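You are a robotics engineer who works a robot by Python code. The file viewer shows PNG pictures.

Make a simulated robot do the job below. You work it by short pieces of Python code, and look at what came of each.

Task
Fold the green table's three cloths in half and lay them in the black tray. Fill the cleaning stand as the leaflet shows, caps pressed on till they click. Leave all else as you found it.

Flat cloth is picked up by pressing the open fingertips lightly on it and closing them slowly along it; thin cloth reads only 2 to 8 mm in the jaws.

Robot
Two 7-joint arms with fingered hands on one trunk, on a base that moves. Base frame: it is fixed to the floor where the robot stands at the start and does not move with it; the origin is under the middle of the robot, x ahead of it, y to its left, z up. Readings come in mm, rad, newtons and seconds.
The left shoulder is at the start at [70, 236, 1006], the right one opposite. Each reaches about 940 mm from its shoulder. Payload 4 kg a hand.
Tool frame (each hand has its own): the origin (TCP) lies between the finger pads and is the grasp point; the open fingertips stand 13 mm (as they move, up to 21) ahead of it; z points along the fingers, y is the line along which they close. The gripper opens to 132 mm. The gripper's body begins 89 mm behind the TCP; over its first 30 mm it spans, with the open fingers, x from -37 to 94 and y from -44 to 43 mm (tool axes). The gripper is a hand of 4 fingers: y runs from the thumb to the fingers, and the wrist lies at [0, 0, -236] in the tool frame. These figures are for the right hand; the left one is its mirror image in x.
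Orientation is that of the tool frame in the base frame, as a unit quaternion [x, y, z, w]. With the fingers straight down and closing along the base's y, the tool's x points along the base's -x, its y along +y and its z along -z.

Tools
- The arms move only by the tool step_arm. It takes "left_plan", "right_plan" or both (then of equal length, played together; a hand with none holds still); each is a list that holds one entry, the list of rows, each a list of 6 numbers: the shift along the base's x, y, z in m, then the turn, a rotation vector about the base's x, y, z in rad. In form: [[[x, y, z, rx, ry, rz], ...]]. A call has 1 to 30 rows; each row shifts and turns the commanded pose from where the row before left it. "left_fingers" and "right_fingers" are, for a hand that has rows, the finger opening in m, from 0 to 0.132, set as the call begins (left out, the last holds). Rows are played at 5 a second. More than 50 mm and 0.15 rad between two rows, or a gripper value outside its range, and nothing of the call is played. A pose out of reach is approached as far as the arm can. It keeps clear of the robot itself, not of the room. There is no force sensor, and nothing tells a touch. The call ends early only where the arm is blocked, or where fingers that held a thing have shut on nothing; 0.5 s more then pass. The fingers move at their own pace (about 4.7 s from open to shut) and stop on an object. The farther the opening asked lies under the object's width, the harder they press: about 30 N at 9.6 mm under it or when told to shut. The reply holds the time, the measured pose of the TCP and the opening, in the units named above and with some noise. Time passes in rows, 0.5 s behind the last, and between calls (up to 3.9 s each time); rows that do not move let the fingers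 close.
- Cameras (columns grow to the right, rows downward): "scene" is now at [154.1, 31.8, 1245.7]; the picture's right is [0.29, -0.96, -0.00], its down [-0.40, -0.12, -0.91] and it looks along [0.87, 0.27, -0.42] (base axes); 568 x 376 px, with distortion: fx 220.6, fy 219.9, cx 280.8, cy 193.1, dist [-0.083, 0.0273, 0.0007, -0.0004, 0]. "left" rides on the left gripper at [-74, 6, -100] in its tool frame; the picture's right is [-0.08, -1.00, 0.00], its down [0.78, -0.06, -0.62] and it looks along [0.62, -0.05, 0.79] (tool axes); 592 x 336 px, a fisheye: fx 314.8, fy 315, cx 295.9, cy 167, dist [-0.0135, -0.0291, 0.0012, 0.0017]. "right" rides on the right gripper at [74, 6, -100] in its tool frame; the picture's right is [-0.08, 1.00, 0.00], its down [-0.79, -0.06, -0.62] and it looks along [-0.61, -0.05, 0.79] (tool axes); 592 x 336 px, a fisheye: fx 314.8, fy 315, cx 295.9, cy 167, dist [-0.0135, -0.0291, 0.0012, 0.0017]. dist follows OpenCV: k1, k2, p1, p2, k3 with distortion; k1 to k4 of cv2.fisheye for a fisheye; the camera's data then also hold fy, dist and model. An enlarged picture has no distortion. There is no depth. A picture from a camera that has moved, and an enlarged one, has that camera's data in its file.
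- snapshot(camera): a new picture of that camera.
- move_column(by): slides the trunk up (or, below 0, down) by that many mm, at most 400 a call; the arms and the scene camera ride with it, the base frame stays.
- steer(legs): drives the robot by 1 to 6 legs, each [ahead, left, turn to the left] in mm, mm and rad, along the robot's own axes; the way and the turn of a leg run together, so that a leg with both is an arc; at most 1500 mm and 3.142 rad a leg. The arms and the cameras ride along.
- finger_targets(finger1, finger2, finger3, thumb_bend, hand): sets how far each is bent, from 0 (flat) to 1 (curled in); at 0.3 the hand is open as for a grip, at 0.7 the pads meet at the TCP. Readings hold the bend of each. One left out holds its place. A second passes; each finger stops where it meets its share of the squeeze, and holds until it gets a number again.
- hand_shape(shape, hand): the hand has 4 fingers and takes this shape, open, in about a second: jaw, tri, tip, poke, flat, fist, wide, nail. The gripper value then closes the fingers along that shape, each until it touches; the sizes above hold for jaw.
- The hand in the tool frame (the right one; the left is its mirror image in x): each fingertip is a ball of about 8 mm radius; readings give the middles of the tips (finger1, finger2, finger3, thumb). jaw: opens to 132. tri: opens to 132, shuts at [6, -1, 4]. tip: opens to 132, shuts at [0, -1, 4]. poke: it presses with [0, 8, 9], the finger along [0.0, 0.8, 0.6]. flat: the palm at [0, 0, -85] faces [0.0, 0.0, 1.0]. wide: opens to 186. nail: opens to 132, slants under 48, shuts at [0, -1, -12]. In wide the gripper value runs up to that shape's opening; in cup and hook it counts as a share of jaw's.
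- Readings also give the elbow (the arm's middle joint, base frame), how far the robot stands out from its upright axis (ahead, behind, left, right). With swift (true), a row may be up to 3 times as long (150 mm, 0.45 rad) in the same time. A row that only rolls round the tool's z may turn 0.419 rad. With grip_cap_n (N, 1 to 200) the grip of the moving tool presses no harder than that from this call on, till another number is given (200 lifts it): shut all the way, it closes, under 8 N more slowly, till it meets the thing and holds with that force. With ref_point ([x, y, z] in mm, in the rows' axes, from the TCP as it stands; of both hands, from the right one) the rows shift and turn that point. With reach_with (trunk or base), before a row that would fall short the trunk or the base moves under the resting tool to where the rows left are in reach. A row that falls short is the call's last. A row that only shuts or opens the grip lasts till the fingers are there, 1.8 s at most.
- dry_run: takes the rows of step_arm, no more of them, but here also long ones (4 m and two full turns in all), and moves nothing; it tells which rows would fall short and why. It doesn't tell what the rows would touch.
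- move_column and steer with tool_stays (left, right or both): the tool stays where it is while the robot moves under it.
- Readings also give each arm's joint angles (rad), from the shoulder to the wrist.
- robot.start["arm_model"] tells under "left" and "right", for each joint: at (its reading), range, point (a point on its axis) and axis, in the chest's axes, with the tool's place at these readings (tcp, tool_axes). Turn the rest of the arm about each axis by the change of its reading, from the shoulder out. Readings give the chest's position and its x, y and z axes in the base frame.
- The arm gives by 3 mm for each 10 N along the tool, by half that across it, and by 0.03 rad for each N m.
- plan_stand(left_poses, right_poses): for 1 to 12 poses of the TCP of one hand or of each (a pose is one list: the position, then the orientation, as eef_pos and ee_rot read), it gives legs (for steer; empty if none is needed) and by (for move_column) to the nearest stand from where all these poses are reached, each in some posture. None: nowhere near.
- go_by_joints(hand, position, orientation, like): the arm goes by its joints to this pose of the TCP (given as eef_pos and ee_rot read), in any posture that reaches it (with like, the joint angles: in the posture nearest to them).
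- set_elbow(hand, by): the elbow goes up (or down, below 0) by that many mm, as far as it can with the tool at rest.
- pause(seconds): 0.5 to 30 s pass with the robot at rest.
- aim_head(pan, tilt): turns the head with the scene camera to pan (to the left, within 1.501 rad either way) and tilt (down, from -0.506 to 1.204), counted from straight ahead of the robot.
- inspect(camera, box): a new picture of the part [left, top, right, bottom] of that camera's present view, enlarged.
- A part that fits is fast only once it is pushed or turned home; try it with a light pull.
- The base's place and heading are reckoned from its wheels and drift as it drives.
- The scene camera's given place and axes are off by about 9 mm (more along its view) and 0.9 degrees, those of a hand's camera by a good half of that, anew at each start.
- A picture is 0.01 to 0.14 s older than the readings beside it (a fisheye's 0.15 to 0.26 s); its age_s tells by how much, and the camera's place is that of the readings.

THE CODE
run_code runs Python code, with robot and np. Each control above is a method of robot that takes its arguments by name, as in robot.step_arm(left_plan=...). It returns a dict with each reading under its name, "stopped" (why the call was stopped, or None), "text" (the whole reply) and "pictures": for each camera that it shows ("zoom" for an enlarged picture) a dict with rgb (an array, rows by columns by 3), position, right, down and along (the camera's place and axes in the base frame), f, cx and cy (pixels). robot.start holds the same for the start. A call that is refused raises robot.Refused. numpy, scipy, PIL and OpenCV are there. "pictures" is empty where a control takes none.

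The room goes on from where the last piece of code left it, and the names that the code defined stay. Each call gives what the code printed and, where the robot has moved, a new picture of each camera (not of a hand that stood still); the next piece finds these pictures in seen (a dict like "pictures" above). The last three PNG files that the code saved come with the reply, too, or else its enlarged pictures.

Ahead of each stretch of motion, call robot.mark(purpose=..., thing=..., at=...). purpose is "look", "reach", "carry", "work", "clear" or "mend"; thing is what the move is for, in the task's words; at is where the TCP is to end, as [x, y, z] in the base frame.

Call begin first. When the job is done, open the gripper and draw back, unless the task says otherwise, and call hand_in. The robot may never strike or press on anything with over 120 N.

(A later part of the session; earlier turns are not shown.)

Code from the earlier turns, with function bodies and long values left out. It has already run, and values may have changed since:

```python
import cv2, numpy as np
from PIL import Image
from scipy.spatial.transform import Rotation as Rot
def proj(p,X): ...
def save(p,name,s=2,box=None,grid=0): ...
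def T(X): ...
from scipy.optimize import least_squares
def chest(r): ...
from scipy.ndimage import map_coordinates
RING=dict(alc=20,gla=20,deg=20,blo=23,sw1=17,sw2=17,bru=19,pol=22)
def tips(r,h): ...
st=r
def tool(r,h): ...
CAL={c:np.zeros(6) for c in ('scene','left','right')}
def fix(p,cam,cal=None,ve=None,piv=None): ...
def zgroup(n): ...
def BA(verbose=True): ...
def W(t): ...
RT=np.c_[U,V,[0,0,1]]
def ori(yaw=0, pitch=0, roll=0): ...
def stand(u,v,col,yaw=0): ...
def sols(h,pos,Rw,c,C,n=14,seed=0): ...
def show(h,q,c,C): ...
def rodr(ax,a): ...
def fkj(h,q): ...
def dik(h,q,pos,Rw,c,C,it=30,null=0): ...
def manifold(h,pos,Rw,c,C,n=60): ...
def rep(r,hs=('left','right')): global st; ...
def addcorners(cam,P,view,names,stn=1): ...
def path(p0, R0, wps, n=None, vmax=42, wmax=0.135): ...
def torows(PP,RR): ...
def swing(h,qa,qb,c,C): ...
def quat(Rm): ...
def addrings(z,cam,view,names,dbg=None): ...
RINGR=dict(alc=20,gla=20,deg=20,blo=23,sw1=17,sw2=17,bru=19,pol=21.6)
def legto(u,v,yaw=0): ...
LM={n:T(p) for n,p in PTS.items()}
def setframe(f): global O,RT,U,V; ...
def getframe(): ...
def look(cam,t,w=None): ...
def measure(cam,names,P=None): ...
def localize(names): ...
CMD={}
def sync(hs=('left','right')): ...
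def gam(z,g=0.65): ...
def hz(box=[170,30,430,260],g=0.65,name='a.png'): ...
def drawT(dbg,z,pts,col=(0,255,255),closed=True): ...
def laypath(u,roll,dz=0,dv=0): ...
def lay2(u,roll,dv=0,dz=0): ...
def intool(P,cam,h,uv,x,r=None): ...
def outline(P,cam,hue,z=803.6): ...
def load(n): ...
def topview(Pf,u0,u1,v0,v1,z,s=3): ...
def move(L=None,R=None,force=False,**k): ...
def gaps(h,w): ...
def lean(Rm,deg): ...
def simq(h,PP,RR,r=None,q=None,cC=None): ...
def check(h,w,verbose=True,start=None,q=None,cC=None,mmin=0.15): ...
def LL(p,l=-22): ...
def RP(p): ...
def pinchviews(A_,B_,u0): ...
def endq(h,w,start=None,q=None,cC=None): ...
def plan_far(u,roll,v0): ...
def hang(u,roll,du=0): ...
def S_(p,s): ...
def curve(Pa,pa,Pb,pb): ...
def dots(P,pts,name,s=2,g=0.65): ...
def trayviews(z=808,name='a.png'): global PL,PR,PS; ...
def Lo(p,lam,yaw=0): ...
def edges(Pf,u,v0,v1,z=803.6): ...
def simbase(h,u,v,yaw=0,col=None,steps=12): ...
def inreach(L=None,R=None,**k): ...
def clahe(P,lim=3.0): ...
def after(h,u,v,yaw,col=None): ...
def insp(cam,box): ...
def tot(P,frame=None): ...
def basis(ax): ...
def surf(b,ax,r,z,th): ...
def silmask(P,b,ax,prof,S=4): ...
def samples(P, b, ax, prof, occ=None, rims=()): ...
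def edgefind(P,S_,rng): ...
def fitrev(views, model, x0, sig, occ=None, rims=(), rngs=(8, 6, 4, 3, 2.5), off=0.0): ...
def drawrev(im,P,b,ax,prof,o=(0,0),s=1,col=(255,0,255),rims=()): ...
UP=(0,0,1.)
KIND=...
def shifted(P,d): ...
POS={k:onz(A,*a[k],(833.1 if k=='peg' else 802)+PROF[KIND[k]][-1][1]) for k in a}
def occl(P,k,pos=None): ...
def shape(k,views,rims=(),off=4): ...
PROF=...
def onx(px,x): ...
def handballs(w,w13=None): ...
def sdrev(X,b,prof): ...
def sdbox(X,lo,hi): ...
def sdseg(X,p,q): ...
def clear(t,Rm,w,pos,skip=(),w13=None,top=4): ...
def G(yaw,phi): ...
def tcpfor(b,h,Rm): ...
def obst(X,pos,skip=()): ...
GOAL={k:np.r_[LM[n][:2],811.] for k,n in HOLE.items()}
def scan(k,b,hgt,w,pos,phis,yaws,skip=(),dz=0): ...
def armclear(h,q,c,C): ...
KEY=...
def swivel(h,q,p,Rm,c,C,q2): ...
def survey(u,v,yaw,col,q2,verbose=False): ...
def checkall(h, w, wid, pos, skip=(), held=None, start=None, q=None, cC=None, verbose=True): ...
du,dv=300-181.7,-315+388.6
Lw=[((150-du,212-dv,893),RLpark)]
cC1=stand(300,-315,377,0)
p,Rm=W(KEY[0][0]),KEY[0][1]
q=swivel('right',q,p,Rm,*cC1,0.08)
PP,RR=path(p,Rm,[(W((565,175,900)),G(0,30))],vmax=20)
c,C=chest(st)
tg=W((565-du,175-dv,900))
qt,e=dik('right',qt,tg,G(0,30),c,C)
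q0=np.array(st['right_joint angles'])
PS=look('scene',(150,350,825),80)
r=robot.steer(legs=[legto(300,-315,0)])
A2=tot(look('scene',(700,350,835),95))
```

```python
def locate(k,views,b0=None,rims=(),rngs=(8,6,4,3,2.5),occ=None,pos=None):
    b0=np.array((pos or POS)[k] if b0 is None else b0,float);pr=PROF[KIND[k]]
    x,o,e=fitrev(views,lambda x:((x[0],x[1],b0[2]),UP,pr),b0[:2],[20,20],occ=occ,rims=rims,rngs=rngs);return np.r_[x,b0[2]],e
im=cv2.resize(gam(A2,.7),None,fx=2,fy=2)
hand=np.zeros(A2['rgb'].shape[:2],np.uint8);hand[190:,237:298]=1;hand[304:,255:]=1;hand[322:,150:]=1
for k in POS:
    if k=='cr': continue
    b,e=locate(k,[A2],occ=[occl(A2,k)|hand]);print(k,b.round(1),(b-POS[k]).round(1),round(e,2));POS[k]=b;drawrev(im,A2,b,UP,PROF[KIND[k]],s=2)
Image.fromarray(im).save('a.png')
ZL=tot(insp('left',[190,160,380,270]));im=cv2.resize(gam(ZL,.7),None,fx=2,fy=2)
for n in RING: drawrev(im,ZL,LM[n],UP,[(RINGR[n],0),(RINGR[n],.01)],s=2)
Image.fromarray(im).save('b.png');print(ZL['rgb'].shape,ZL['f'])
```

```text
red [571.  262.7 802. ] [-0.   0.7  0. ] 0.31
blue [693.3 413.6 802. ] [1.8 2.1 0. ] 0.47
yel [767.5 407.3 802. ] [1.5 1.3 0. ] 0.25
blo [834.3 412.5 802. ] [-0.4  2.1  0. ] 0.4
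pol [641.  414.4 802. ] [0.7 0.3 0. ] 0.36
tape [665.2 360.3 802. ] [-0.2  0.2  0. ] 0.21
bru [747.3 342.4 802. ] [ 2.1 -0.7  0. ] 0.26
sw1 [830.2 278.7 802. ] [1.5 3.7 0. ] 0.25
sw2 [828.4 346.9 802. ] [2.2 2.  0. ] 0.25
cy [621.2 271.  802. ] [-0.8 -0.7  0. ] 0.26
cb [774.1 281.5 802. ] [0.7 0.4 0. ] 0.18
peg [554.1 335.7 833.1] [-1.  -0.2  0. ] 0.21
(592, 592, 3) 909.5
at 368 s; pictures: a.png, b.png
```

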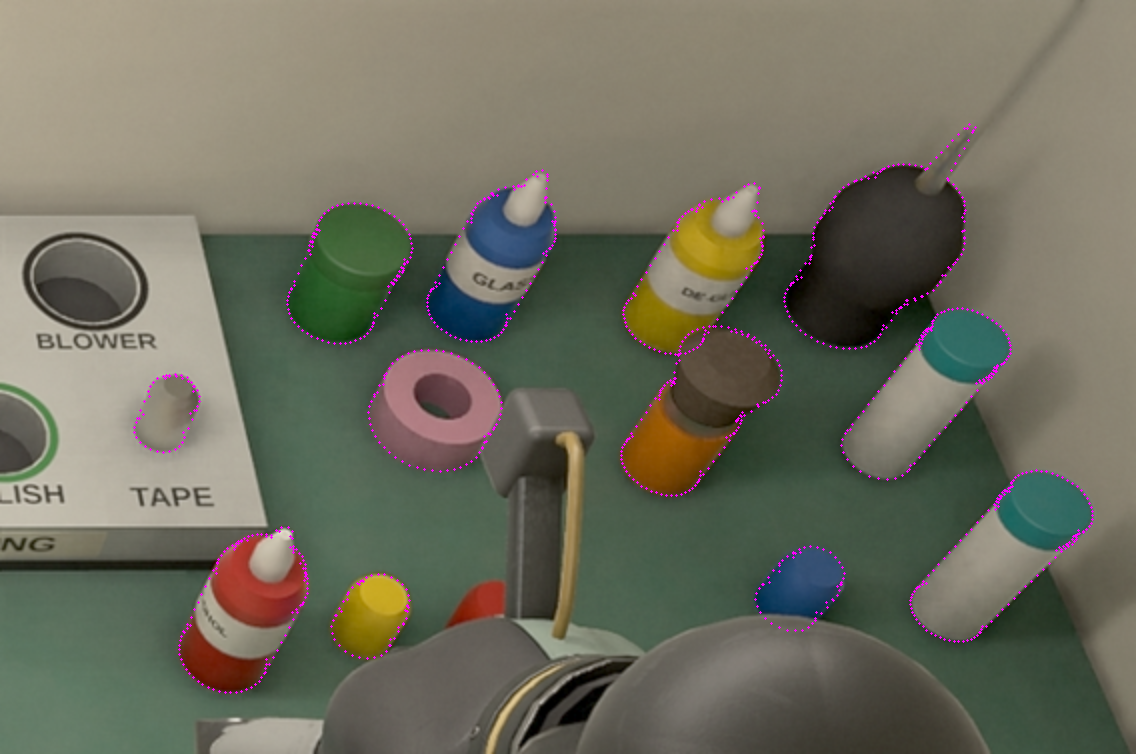

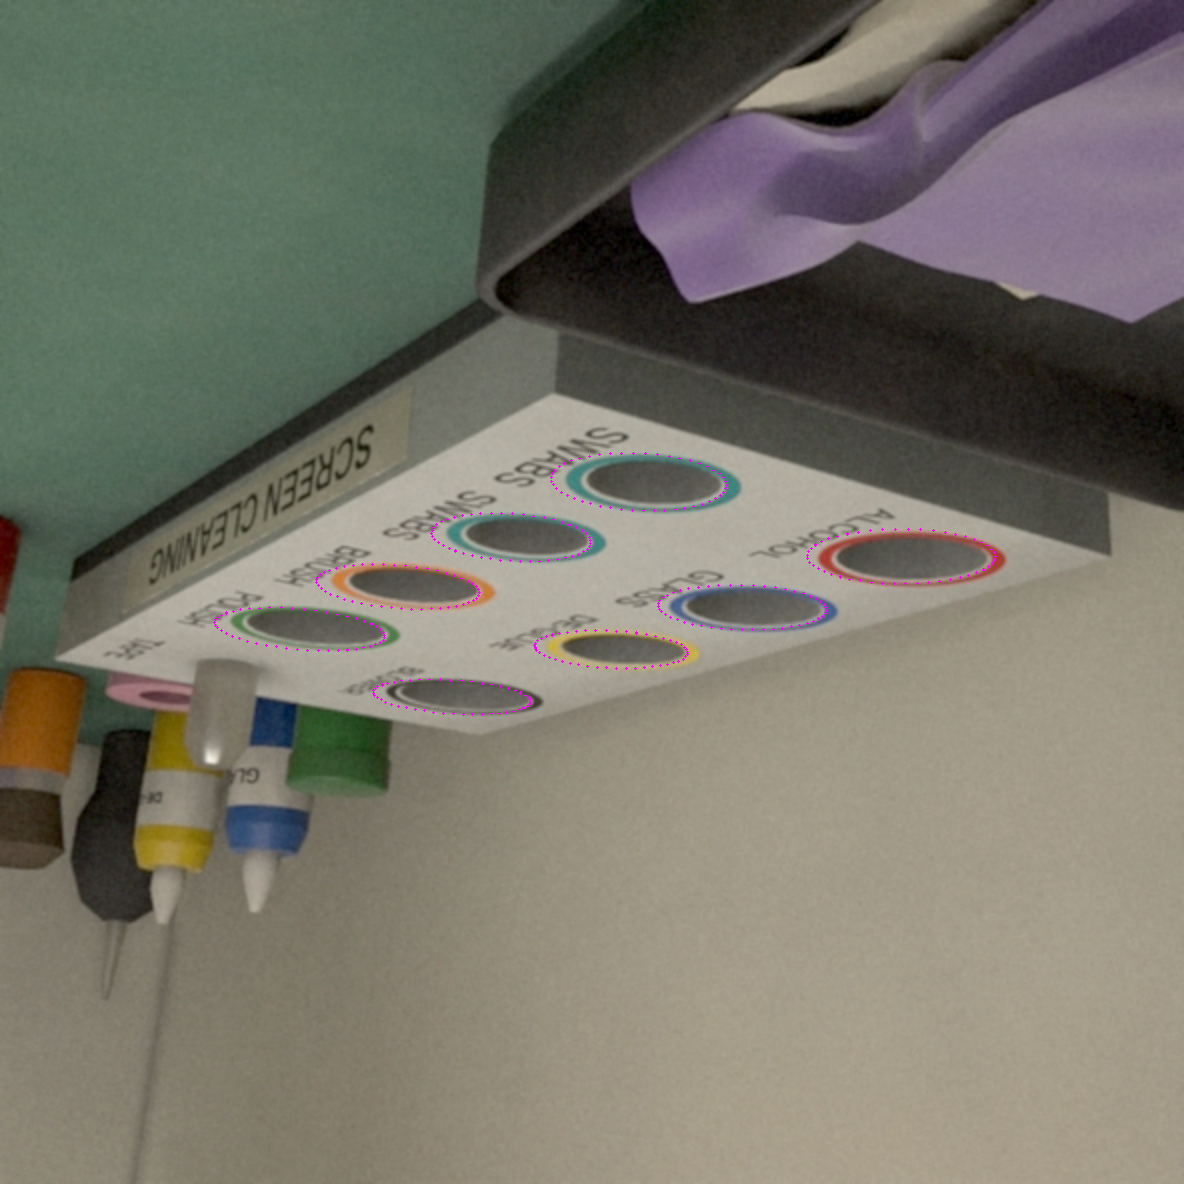

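```python
def moved(P,x,piv=None):
    Re=Rot.from_rotvec(x[3:]).as_matrix();q={k:v for k,v in P.items()};o=np.array(P['position']);piv=o if piv is None else piv
    q['position']=piv+Re@(o-piv)+x[:3]
    for k in ('right','down','along'): q[k]=Re@P[k]
    return q
TH=np.linspace(0,6.283,60,endpoint=False);CIR=np.c_[np.cos(TH),np.sin(TH),0*TH]
def reg(P,names=None,st_=2.0,sr=0.008,srch=14,verbose=True,mask=None):
    H,W_=P['rgb'].shape[:2];im=cv2.GaussianBlur(P['rgb'].astype(np.float32),(0,0),0.8);g=im.min(2)
    names=[n for n in (names or RING)];Q0=np.concatenate([LM[n]+CIR*RINGR[n] for n in names]);N0=np.concatenate([CIR]*len(names));idx=np.repeat(np.arange(len(names)),60)
    def at(im_,uv): return map_coordinates(im_,[uv[...,1],uv[...,0]],order=1,mode='nearest')
    uo,ui,uh=proj(P,Q0+N0*1.3),proj(P,Q0-N0*1.5),proj(P,Q0-N0*3.5);ok=(uo>srch).all(1)&(uo<[W_-srch,H-srch]).all(1)&((Q0-P['position'])@P['along']>10);best=(-1e9,)
    if ok.sum()<20: print('reg: no rings');return P
    for dx in np.arange(-srch,srch+1,1.):
        for dy in np.arange(-srch,srch+1,1.):
            d=[dx,dy];sc=np.clip(at(g,uo[ok]+d)-at(g,ui[ok]+d),-40,40).mean()+.5*np.clip(at(g,uh[ok]+d)-at(g,ui[ok]+d),-30,30).mean()
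            if sc>best[0]: best=(sc,dx,dy)
    x=np.zeros(6);x[3:]=(-best[1]*P['down']+best[2]*P['right'])/P['f']
    for it,rg in enumerate((2.2,1.6,1.2)):
        Pm=moved(P,x);d=np.linspace(-rg,rg,41);X=Q0[:,None]+d[None,:,None]*N0[:,None];uv=proj(Pm,X.reshape(-1,3)).reshape(len(Q0),41,2);s=at(g,uv);ds=s[:,4:]-s[:,:-4];k=ds.argmax(1)+2
        E=uv[np.arange(len(k)),k];tn=proj(Pm,Q0+np.cross(UP,N0))-proj(Pm,Q0);nn=np.c_[-tn[:,1],tn[:,0]];nn/=np.linalg.norm(nn,axis=1)[:,None]
        out=at(g,proj(Pm,Q0+N0*(d[k][:,None]+1.2)));ins=at(g,proj(Pm,Q0+N0*(d[k][:,None]-1.3)));v=(E>3).all(1)&(E<[W_-4,H-4]).all(1)&(k>2)&(k<38)&((Q0-P['position'])@P['along']>10)
        if mask is not None: v&=at(mask.astype(np.float32),E)<.5
        wh=np.percentile(out[v],85);v&=(out>0.6*wh)&(ins<0.75*out)
        def f(y):
            e=((proj(moved(P,y),Q0[v])-E[v])*nn[v]).sum(1)/.5;return np.r_[np.sign(e)*np.sqrt(np.log1p(e**2))*.5,y[:3]/st_,y[3:]/sr]
        s_=least_squares(f,x,x_scale=[1,1,1,.003,.003,.003]);x=s_.x
    e=((proj(moved(P,x),Q0[v])-E[v])*nn[v]).sum(1)
    if verbose: print('reg',x[:3].round(1),np.degrees(x[3:]).round(2),'pts',dict(zip(names,np.bincount(idx[v],minlength=len(names)).tolist())),'res %.2f'%np.median(np.abs(e)))
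    Pm=moved(P,x);Pm['_x']=x;return Pm
ZLr=reg(ZL,st_=5);LCORR=ZLr['_x'].copy()
Sr=reg(tot(look('scene',(445,370,833),95)))
for k in ('blue','yel','pol','peg'): print(k,locate(k,[ZLr,A2],occ=[occl(ZLr,k),occl(A2,k)|hand]))
g=tcpfor(POS['red'],46,G(0,30));pre=g-38*(RT.T@G(0,30))[:,2]+[0,0,8];print(g,pre)
Rw=[(pre,G(0,30))];check('right',Rw);checkall('right',Rw,42,POS);inreach(R=Rw)
```

```text
reg [-2.3 -3.1  1.9] [-0.4  -0.11 -0.13] pts {'alc': 58, 'gla': 45, 'deg': 28, 'blo': 40, 'sw1': 59, 'sw2': 51, 'bru': 47, 'pol': 42} res 0.22
reg [-1.1  0.3  1. ] [-0.06 -0.05 -0.02] pts {'alc': 60, 'gla': 60, 'deg': 60, 'blo': 60, 'sw1': 60, 'sw2': 60, 'bru': 60, 'pol': 60} res 0.22
blue (array([692.616, 412.249, 802.   ]), np.float64(0.46471547636104454))
yel (array([766.608, 405.705, 802.   ]), np.float64(0.4834566851781422))
pol (array([641.002, 413.595, 802.   ]), np.float64(0.5057212169217625))
peg (array([554.03 , 335.754, 833.1  ]), np.float64(0.2531499987425723))
[570.96  260.413 851.897] [570.96  241.413 892.806]
right OK shelf gap 141, wall gap 294, err 0.1, margin 0.34 (j2) end [-0.05  0.    0.14  1.88 -0.31 -1.31  1.75] marg 0.40 elbow [ 545. -227. 1035.] j5 [ 584.   48. 1078.]
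  clear [(24.5, 'red', 'f1', [571, 241, 893]), (57.5, 'cy', 'f3', [571, 241, 893]), (67.0, 'stand', 'th', [571, 241, 893]), (67.0, 'table', 'f3', [571, 241, 893]), (75.1, 'cr', 'f3', [571, 241, 893])]
every row is in reach
at 368 s; pictures: scene, 880_zoom.png
```

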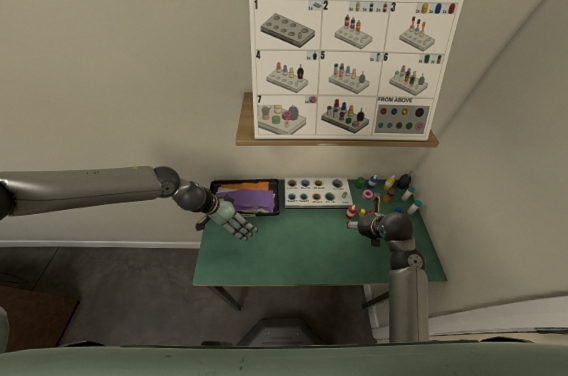

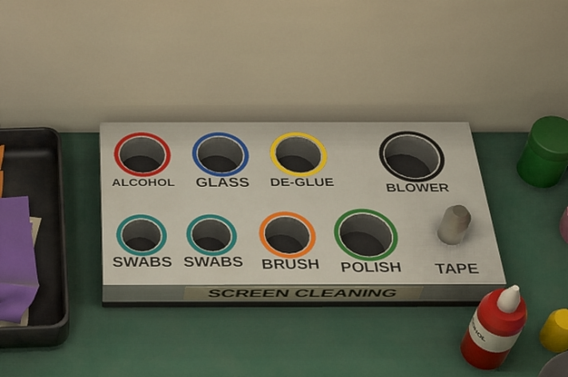

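```python
def zt(Rm): return (RT.T@Rm)[:,2]
def handmask(P,r=None,grow=2.0):
    r=r or st;p,Rm=tool(r,'right');S=handballs(r['right_width']);ft=np.array(r['right_fingertips'])
    for i in range(4):
        m=S[:,4]==i+1;d=ft[i]-S[m][0,:3];S[m,:3]+=np.clip((S[m,2:3]+70)/75,0,1)*d
    X=S[:,:3]@(RT.T@Rm).T+T(p);m=np.zeros(P['rgb'].shape[:2],np.uint8);dep=(X-P['position'])@P['along']
    for x,s,d in zip(X,S,dep):
        if d>s[3]+12:
            o=np.array(P['position']);n=(x-o)/np.linalg.norm(x-o);e1=np.cross(n,[.3,.2,1]);e1/=np.linalg.norm(e1);q=proj(P,x+(s[3]+grow)*(np.outer(np.cos(TH[::4]),e1)+np.outer(np.sin(TH[::4]),np.cross(n,e1))))
            if np.abs(q).max()<5000: cv2.fillConvexPoly(m,cv2.convexHull(q.astype(np.int32)),1)
    return m
def hview(t,w=170):
    P=tot(fix(robot.snapshot(camera='right')['pictures']['right'],'right'));u,v=proj(P,t)[0];l=int(np.clip(u-w/2,0,592-w));tp=int(np.clip(v-w/2,0,336-w))
    z=robot.inspect(camera='right',box=[l,tp,l+w,tp+w])['pictures']['zoom'];return tot(fix(z,'right'))
def aim(k,hgt,rims=(),w=170,name='a.png'):
    # the thing's place as the hand camera sees it (told frame of the right arm)
    P=hview(POS[k]+[0,0,hgt*.8],w);m=handmask(P)|occl(P,k);pr=PROF[KIND[k]];b0=POS[k];S_=samples(P,b0,UP,pr,m,rims);best=(-1,)
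    P['_g']=cv2.GaussianBlur(np.sqrt(P['rgb'].astype(np.float32)/255),(0,0),1.0);gx=cv2.Sobel(P['_g'],cv2.CV_32F,1,0)/8;gy=cv2.Sobel(P['_g'],cv2.CV_32F,0,1)/8;prn=np.array(pr,float);i=S_[:,0].astype(int);rz=prn[i]+S_[:,1:2]*(prn[i+1]-prn[i]);X=surf(b0,UP,rz[:,0],rz[:,1],S_[:,2])
    for du_ in np.arange(-6,6.1,.4):
        for dv_ in np.arange(-6,6.1,.4):
            q=np.clip(proj(P,X+[du_,dv_,0]).round().astype(int),0,591);g_=gx[q[:,1],q[:,0]]*S_[:,3:4]+gy[q[:,1],q[:,0]]*S_[:,4:5];sc=np.minimum(np.linalg.norm(g_,axis=1),.02).mean()
            if sc>best[0]: best=(sc,du_,dv_)
    x,o,e=fitrev([P],lambda x:(x,UP,pr),b0+[best[1],best[2],0],[5,5,1.0],occ=[m],rims=rims,rngs=(5,4,3))
    im=cv2.resize(gam(P,.65),None,fx=1.6,fy=1.6);drawrev(im,P,x,UP,pr,s=1.6,rims=rims)
    for tp,rad in zip(tips(st,'right'),(8,8,8,10)):
        o_=np.array(P['position']);c_=T(tp);n=(c_-o_)/np.linalg.norm(c_-o_);e1=np.cross(n,[.3,.2,1]);e1/=np.linalg.norm(e1)
        for q in proj(P,c_+rad*(np.outer(np.cos(TH[::2]),e1)+np.outer(np.sin(TH[::2]),np.cross(n,e1)))): cv2.circle(im,(int((q[0]+.5)*1.6),int((q[1]+.5)*1.6)),1,(0,255,255),-1)
    Image.fromarray(im).save(name);print(k,'seen at',x.round(1),'shift',(x-b0).round(1),'res',round(e,2));return x
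RIMS=dict(bottle=[(2,'top'),(5,'top')],cap=[(2,'top')],swab=[(3,'top')],pol=[(3,'top')],bru=[(4,'top')],tape=[(1,'top')],blo=[])
Rg=G(0,30);Rw=[(g-48*zt(Rg)+[0,-2,0],Rg),(g-20*zt(Rg),Rg)]
if check('right',Rw) and checkall('right',Rw,44,POS)>3:
    r=move(R=Rw,rf=44,vmax=25,post=1)
    b=aim('red',46,RIMS['bottle'])
```

```text
right OK shelf gap 145, wall gap 293, err 0.1, margin 0.34 (j2) end [-0.04  0.04  0.11  1.8  -0.27 -1.24  1.76] marg 0.44 elbow [ 556. -223. 1035.] j5 [ 585.   56. 1060.]
  clear [(11.6, 'red', 'f2', [571, 250, 869]), (33.6, 'cy', 'f2', [571, 250, 869]), (43.4, 'table', 'f3', [571, 250, 869]), (43.8, 'stand', 'f1', [571, 250, 869]), (57.1, 'cr', 'f2', [571, 250, 869])]
t 370.1 stopped None base [ 304.3 -313.4] -0.1 chest z 1382.8
  right [569.5 250.5 869.2] z [ 0.001  0.501 -0.866] y [ 1.    -0.002 -0.001] w 42.8 bend [0.57, 0.57, 0.57, 0.57] q [-0.05  0.02  0.11  1.82 -0.25 -1.24  1.73] elbow [ 551. -226. 1035.]
   off cmd right [-1.5  0.1 -0. ] rot [ 0.06  0.03 -0.13] [[23.6, 29.8, 4.7], [0.3, 30.2, 5.3], [-22.8, 29.3, 5.1], [-0.2, -31.3, 3.9]]
red seen at [571.9 258.8 802.7] shift [ 0.9 -3.9  0.7] res 0.25
at 370 s; pictures: scene, right, a.png
```

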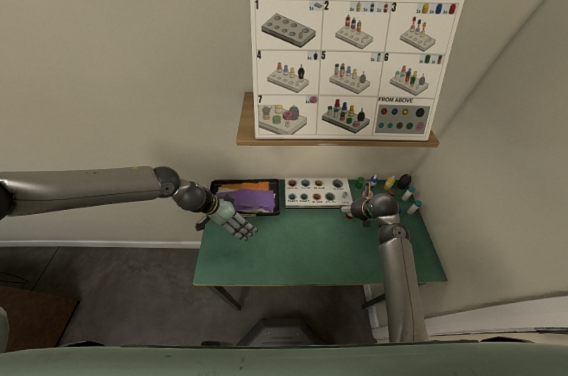

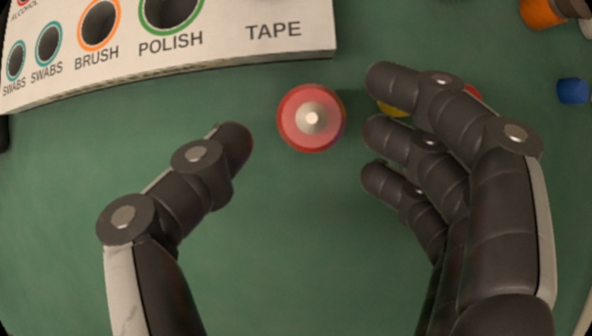

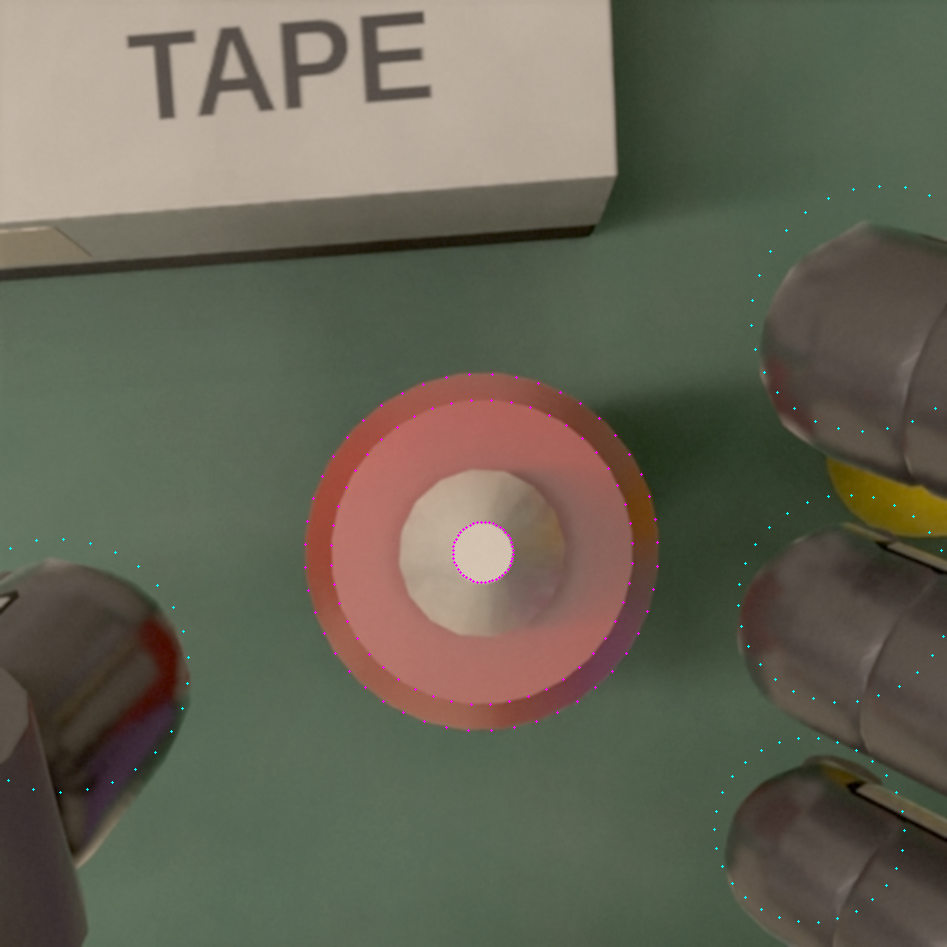

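```python
CAL['right']=CAL['right']+np.array([-0.3,-2.0,0,0,0,0])
b=aim('red',46,RIMS['bottle'])
Ph=tot(fix(robot.inspect(camera='right',box=[0,0,300,130])['pictures']['zoom'],'right'));Phr=reg(Ph,srch=20,st_=4);save(gam(Ph,.7),'b.png',1.3)
```

```text
red seen at [571.7 260.8 802.4] shift [ 0.7 -1.9  0.4] res 0.26
reg [0.1 0.3 0.1] [-0.01  0.55  0.34] pts {'alc': 12, 'gla': 27, 'deg': 43, 'blo': 60, 'sw1': 26, 'sw2': 18, 'bru': 45, 'pol': 60} res 0.30
at 370 s; pictures: a.png, b.png
```

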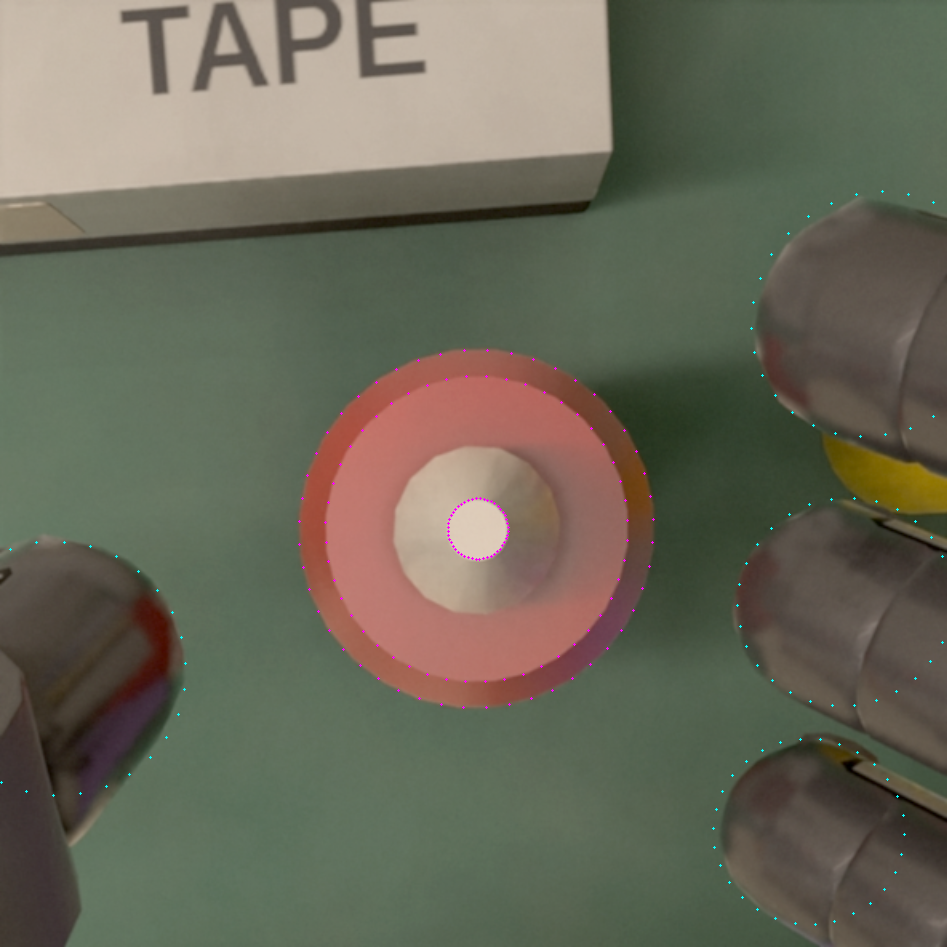

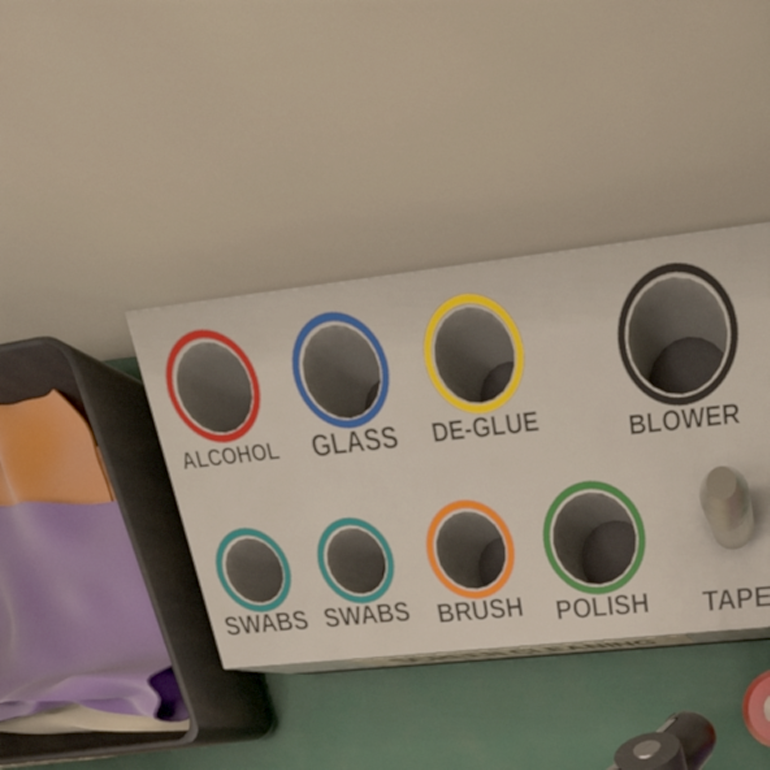

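```python
for i in range(4):
    z=robot.inspect(camera='right',box=[220,40,390,210])['pictures']['zoom'];print(np.round(z['position'],2),np.round(z['along'],4),np.round(z['right'],4),z['f'],z['cx'],z['cy'])
for i in range(2):
    z=robot.snapshot(camera='right')['pictures']['right'];print(np.round(z['position'],2),np.round(z['along'],4))
for i in range(3):
    z=robot.inspect(camera='left',box=[220,40,390,210])['pictures']['zoom'];print(np.round(z['position'],2),np.round(z['along'],4))
p_,R_=tool(st,'right');z=robot.snapshot(camera='right')['pictures']['right'];print(R_.T@(z['position']-p_),R_.T@z['along'],R_.T@z['right'])
```

```text
[1050.5  248.1  993.3] [-0.067 -0.13  -0.989] [ 0.979 -0.2   -0.04 ] 1002.3 262.2 447.0
[1050.5  248.1  993.3] [-0.067 -0.13  -0.989] [ 0.979 -0.2   -0.04 ] 1002.3 262.2 447.0
[1050.5  248.1  993.3] [-0.067 -0.13  -0.989] [ 0.979 -0.2   -0.04 ] 1002.3 262.2 447.0
[1050.5  248.1  993.3] [-0.067 -0.13  -0.989] [ 0.979 -0.2   -0.04 ] 1002.3 262.2 447.0
[1050.5  248.1  993.3] [-0.067 -0.13  -0.989]
[1050.5  248.1  993.3] [-0.067 -0.13  -0.989]
[525.6 202.2 947.8] [ 0.807  0.412 -0.422]
[525.6 202.2 947.8] [ 0.807  0.412 -0.422]
[525.6 202.2 947.8] [ 0.807  0.412 -0.422]
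[  73.159    5.892 -101.049] [-0.614 -0.049  0.787] [-0.079  0.997  0.   ]
at 370 s; pictures: 896_zoom.png, 897_zoom.png, 898_zoom.png
```

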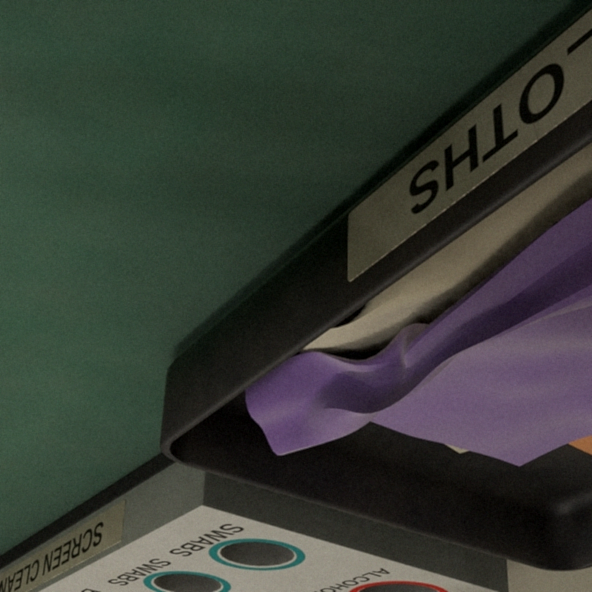

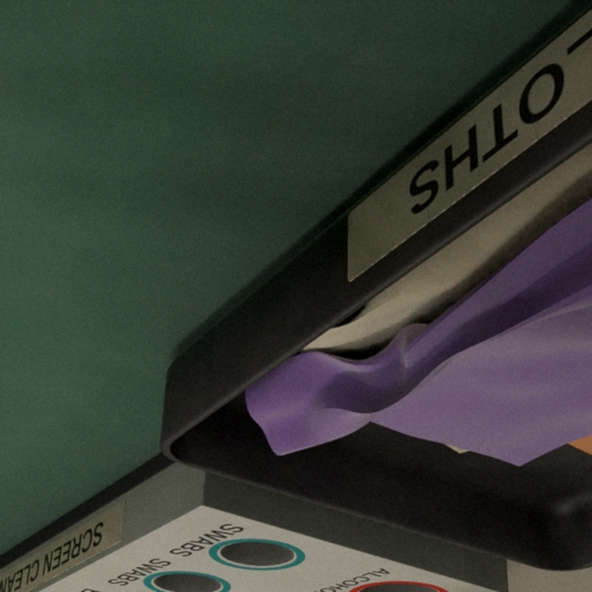

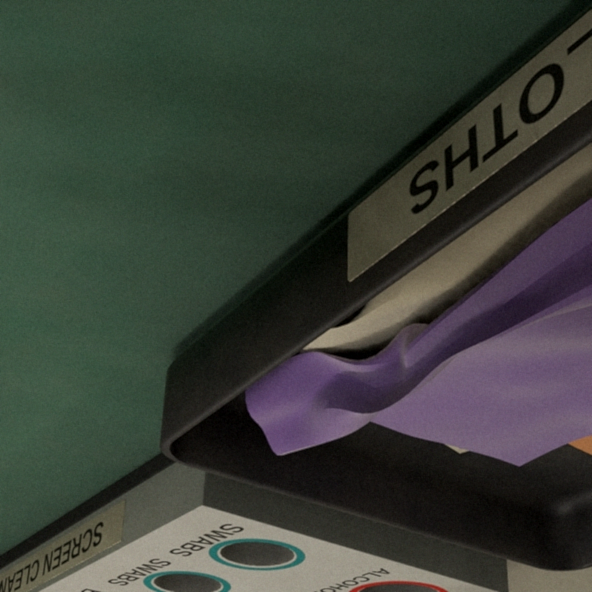

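```python
Pr=fix(robot.snapshot(camera='right')['pictures']['right'],'right');p_,R_=tool(st,'right')
CAMT=(R_.T@(Pr['position']-p_),R_.T@np.c_[Pr['right'],Pr['down'],Pr['along']]);print(CAMT[0])
def oncmd(z):
    p,Rm=CMD['right'];q=dict(z);M=Rm@CAMT[1];q.update(position=p+Rm@CAMT[0],right=M[:,0],down=M[:,1],along=M[:,2]);return tot(q)
def hbox(box): return oncmd(robot.inspect(camera='right',box=[int(x) for x in box])['pictures']['zoom'])
def hview(t,w=170):
    u,v=proj(oncmd(Pr),t)[0];l=int(np.clip(u-w/2,0,592-w));tp=int(np.clip(v-w/2,0,336-w));return hbox([l,tp,l+w,tp+w])
def cst():
    r=dict(st);r['right_eef_pos']=CMD['right'][0];r['right_ee_rot']=quat(CMD['right'][1]);return r
_hm=handmask
def handmask(P,r=None,grow=2.0): return _hm(P,r or cst(),grow)
_tips=tips
def tips(r,h): return _tips(cst() if h=='right' else r,h)
def tcpfor(b,h,Rm): return np.array([b[0],b[1],b[2]+h])-(RT.T@Rm)@[0,0.4,4.5]
b=aim('red',46,RIMS['bottle']);g=tcpfor(np.r_[b[:2],802.3],45,Rg);print(g)
r=move(R=[(g,Rg)],n=3,post=1)
b2=aim('red',46,RIMS['bottle'],name='b.png');print(T(CMD['right'][0])-tcpfor(b2,45,Rg))
```

```text
[ 68.353   1.288 -99.178]
red seen at [573.2 260.7 802.6] shift [ 2.3 -2.   0.6] res 0.24
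[572.824 258.417 851.197]
t 371.1 stopped None base [ 304.3 -313.4] -0.1 chest z 1383.1
  right [571.9 259.6 850.5] z [ 0.001  0.501 -0.866] y [ 1.    -0.002 -0.001] w 43.0 bend [0.57, 0.57, 0.57, 0.57] q [-0.03  0.05  0.09  1.74 -0.25 -1.18  1.75] elbow [ 561. -220. 1036.]
   off cmd right [-0.9  1.2 -0.7] rot [ 0.06  0.03 -0.13] [[23.6, 29.8, 4.7], [0.3, 30.2, 5.3], [-22.8, 29.3, 5.1], [-0.2, -31.3, 3.9]]
red seen at [574.  260.5 801.2] shift [ 3.  -2.2 -0.8] res 0.24
[-0.765  0.18   1.115]
at 371 s; pictures: scene, right, a.png, b.png
```

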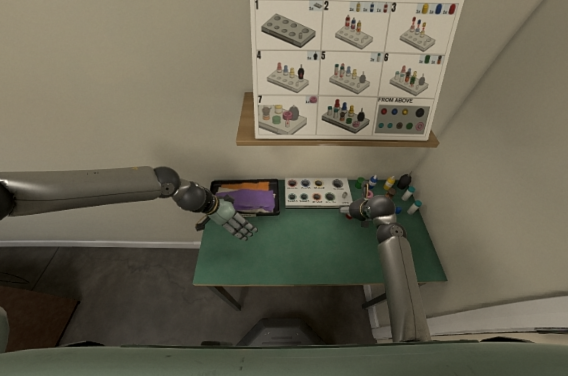

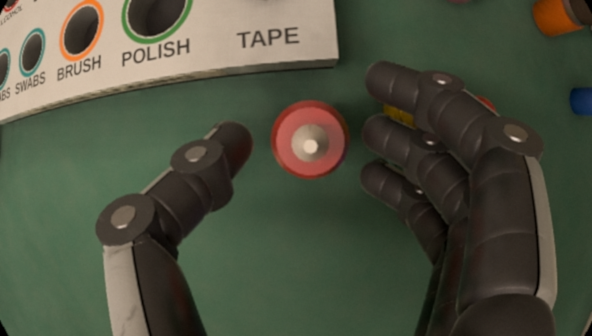

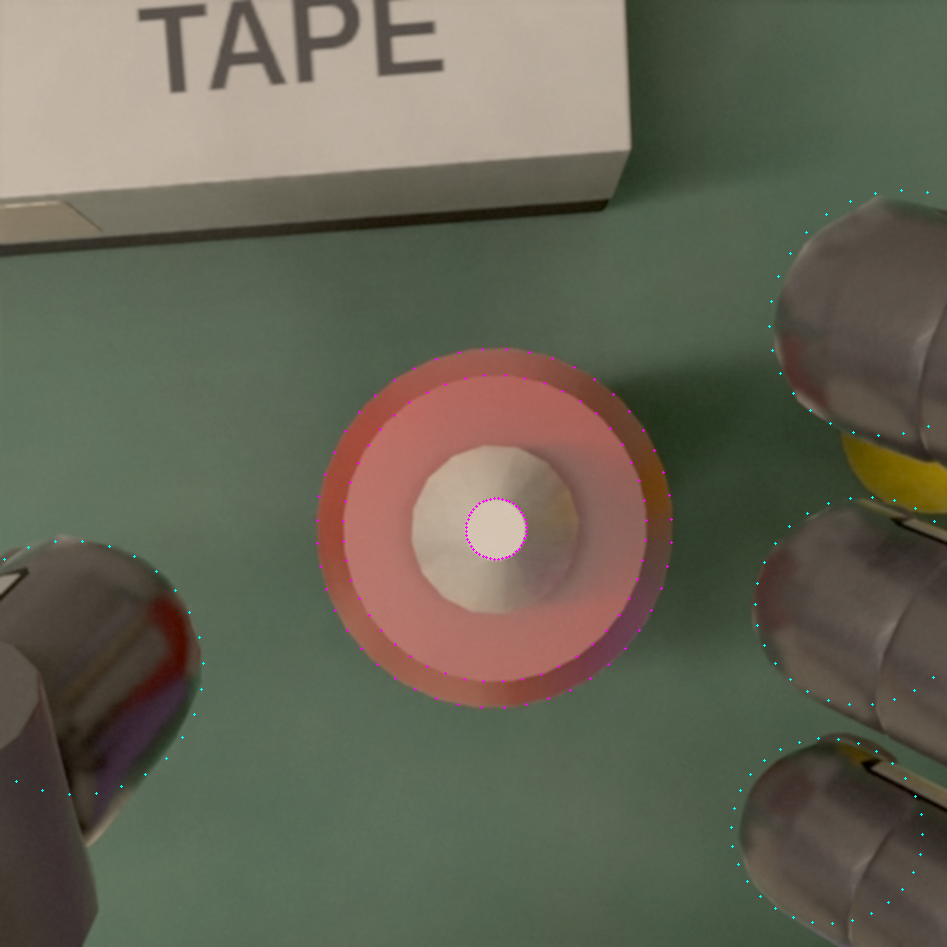

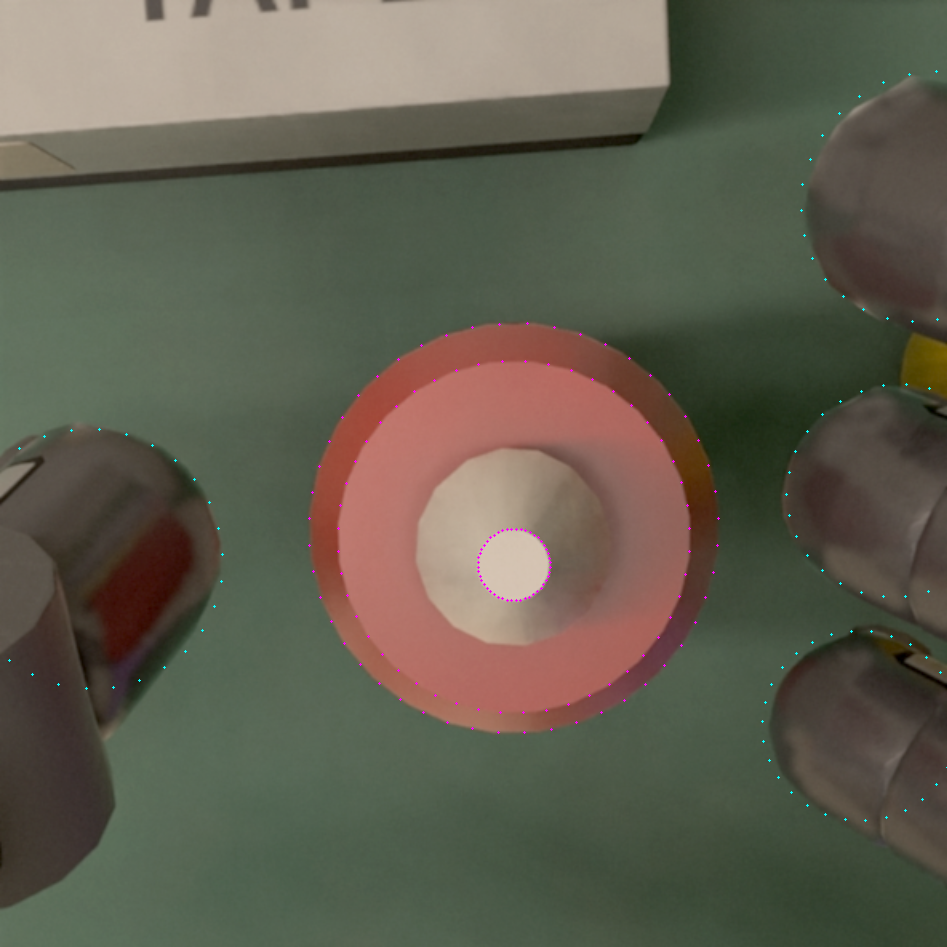

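```python
g=T(CMD['right'][0])+[0.8,-0.1,0]
r=move(R=[(g,Rg)],n=1,post=3,rf=22,cap=25)
def fit5(k,views,b0,ax0=UP,rims=(),occ=None,rngs=(8,6,4,3,2.5),sig=(5,5,2,.06,.06),hgt=45):
    pr=PROF[KIND[k]];ax0=np.array(ax0,float);c0=np.array(b0)+hgt*ax0
    def model(x): a_=np.array([x[3],x[4],1.]);a_/=np.linalg.norm(a_);return x[:3]-hgt*a_,a_,pr
    x,o,e=fitrev(views,model,np.r_[c0,ax0[:2]/ax0[2]],sig,occ=occ,rims=rims,rngs=rngs);b,a_,_=model(x);return b,a_,e
P=hview(b2+[0,0,40]);bb,ax,e=fit5('red',[P],b2,rims=RIMS['bottle'],occ=[handmask(P)]);print(bb.round(1),np.degrees(ax[:2]).round(2),e)
im=cv2.resize(gam(P,.65),None,fx=1.6,fy=1.6);drawrev(im,P,bb,ax,PROF['bottle'],s=1.6,rims=RIMS['bottle']);Image.fromarray(im).save('a.png')
```

```text
t 373.0 stopped None base [ 304.3 -313.4] -0.1 chest z 1383.1
  right [572.2 258.5 851. ] z [ 0.001  0.501 -0.866] y [ 1.    -0.002 -0.001] w 23.1 bend [0.65, 0.61, 0.65, 0.62] q [-0.03  0.05  0.09  1.74 -0.25 -1.18  1.75] elbow [ 560. -220. 1036.]
   off cmd right [-1.4  0.2 -0.2] rot [ 0.06  0.03 -0.13] [[23.5, 16.0, 5.2], [0.3, 21.9, 6.0], [-23.1, 17.0, 5.4], [-0.8, -21.7, 2.7]]
[575.6 261.8 801.5] [-0.8 -1.5] 0.08205066844217175
at 373 s; pictures: scene, right, a.png
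```

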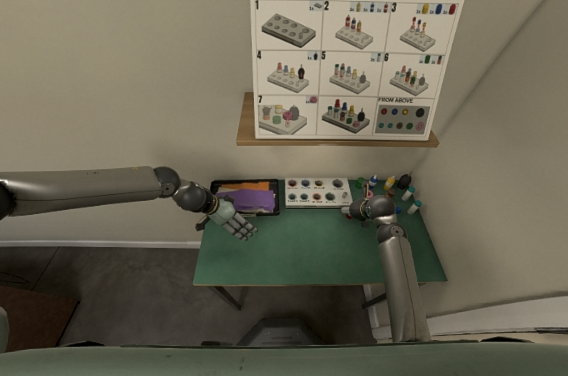

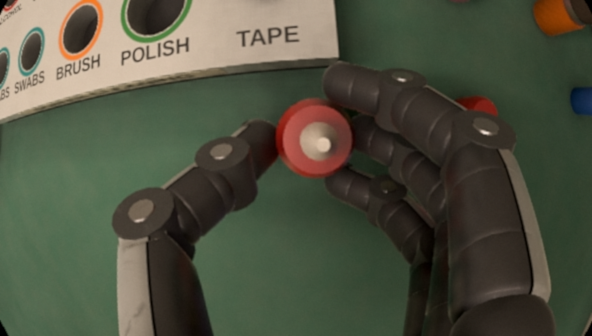

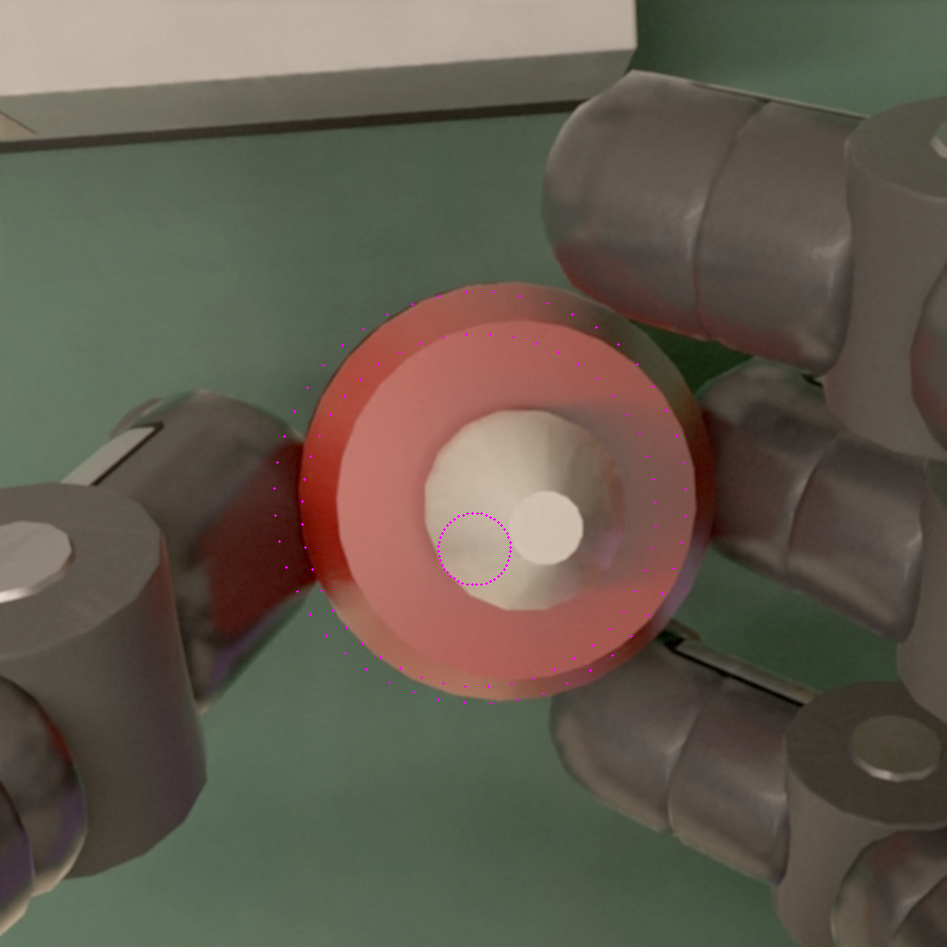

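```python
def coarse(P,k,b0,ax0,rims,m,split,R=5):
    pr=PROF[KIND[k]];S_=samples(P,b0,ax0,pr,m,rims)
    if '_g' not in P: P['_g']=cv2.GaussianBlur(np.sqrt(P['rgb'].astype(np.float32)/255),(0,0),1.0)
    gx=cv2.Sobel(P['_g'],cv2.CV_32F,1,0)/8;gy=cv2.Sobel(P['_g'],cv2.CV_32F,0,1)/8;prn=np.array(pr,float);i=S_[:,0].astype(int);rz=prn[i]+S_[:,1:2]*(prn[i+1]-prn[i]);X=surf(b0,ax0,rz[:,0],rz[:,1],S_[:,2]);out=[];H,W_=gx.shape[:2]
    for sel in (rz[:,1]<=split,rz[:,1]>split):
        if sel.sum()<5: continue
        best=(-1,)
        for du_ in np.arange(-R,R+.1,.25):
            for dv_ in np.arange(-R,R+.1,.25):
                q=np.clip(proj(P,X[sel]+[du_,dv_,0]).round().astype(int),0,[W_-1,H-1]);g_=gx[q[:,1],q[:,0]]*S_[sel,3:4]+gy[q[:,1],q[:,0]]*S_[sel,4:5];sc=np.minimum(np.linalg.norm(g_,axis=1),.025).mean()
                if sc>best[0]: best=(sc,du_,dv_)
        out.append((rz[sel,1].mean(),np.array([best[1],best[2],0])))
    if len(out)==1: return b0+out[0][1],np.array(ax0,float)
    (z0,d0),(z1,d1)=out;sl=(d1-d0)/(z1-z0);a_=np.array(ax0)+sl;return b0+d0-sl*z0,a_/np.linalg.norm(a_)
SPLIT=dict(bottle=70,cap=99,swab=99,pol=99,bru=99,tape=99,blo=90)
def totool(b,ax): p,Rm=CMD['right'];M=RT.T@Rm;return M.T@(b-T(p)),M.T@ax
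def fromtool(H,t=None,Rm=None):
    if t is None: t,Rm=T(CMD['right'][0]),CMD['right'][1]
    M=RT.T@Rm;return t+M@H[0],M@H[1]
def heldballs(k,H):
    pr=np.array(PROF[KIND[k]]);o=[]
    for z in np.linspace(0,pr[-1,1],12):
        for p in surf(H[0],H[1],np.interp(z,pr[:,1],pr[:,0]),z,TH[::6]): o.append((*p,0,9))
    return np.array(o)
def poseFor(H,b,Rn):
    # hand pose near orientation Rn that stands the held thing upright with its base at b
    M=RT.T@Rn;a_=M@H[1];c_=np.cross(a_,UP);M=Rot.from_rotvec(c_/max(np.linalg.norm(c_),1e-9)*np.arccos(min(1,a_[2]))).as_matrix()@M;return np.array(b)-M@H[0],RT@M
m=handmask(P,grow=-1);m&=1-silmask(P,b2+[1.5,0,0],UP,[(14,51),(12,59.5),(2,80)])
b3,a3=coarse(P,'red',b2,UP,RIMS['bottle'],m,70);print(b3,np.degrees(a3[:2]))
bb,ax,e=fit5('red',[P],b3,a3,rims=RIMS['bottle']+[(3,'top')],occ=[m],rngs=(5,4,3),sig=(5,5,1,.06,.06));print(bb.round(1),np.degrees(ax[:2]).round(2),e)
im=cv2.resize(gam(P,.65),None,fx=1.6,fy=1.6);drawrev(im,P,bb,ax,PROF['bottle'],s=1.6,rims=RIMS['bottle']+[(3,'top')]);Image.fromarray(im).save('a.png')
H=totool(bb,ax);pos=dict(POS);del pos['red']
t1,R1=poseFor(H,GOAL['red']+[0,0,22+7],G(15,30));t0=T(CMD['right'][0])
Rw=[(t0+[-2,0,25],Rg),(t0+[-35,12,52],None),((t0+t1)/2+[0,0,40],poseFor(H,t0,G(8,30))[1]),(t1+[12,-10,16],R1),(t1,R1)]
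check('right',Rw);checkall('right',Rw,23,pos,skip=('table',),held=heldballs('red',H));inreach(R=Rw,vmax=30)
```

```text
[574.425 260.737 801.185] [2.907 0.   ]
[574.4 261.3 802.9] [ 2.92 -0.39] 0.236177723985675
right OK shelf gap 75, wall gap 291, err 0.0, margin 0.35 (j2) end [ 0.53 -0.05 -0.43  1.14 -0.09 -1.14  1.83] marg 0.35 elbow [ 508.  -41. 1099.] j5 [ 401.  219. 1089.]
  clear [(6.9, 'stand', 'held', [343, 403, 888]), (15.2, 'back', 'f1', [343, 403, 888]), (18.6, 'shelf', 'wrist', [439, 343, 910]), (20.7, 'cy', 'f2', [574, 258, 851]), (36.9, 'peg', 'held', [517, 284, 906])]
every row is in reach
at 373 s; pictures: scene, a.png
```

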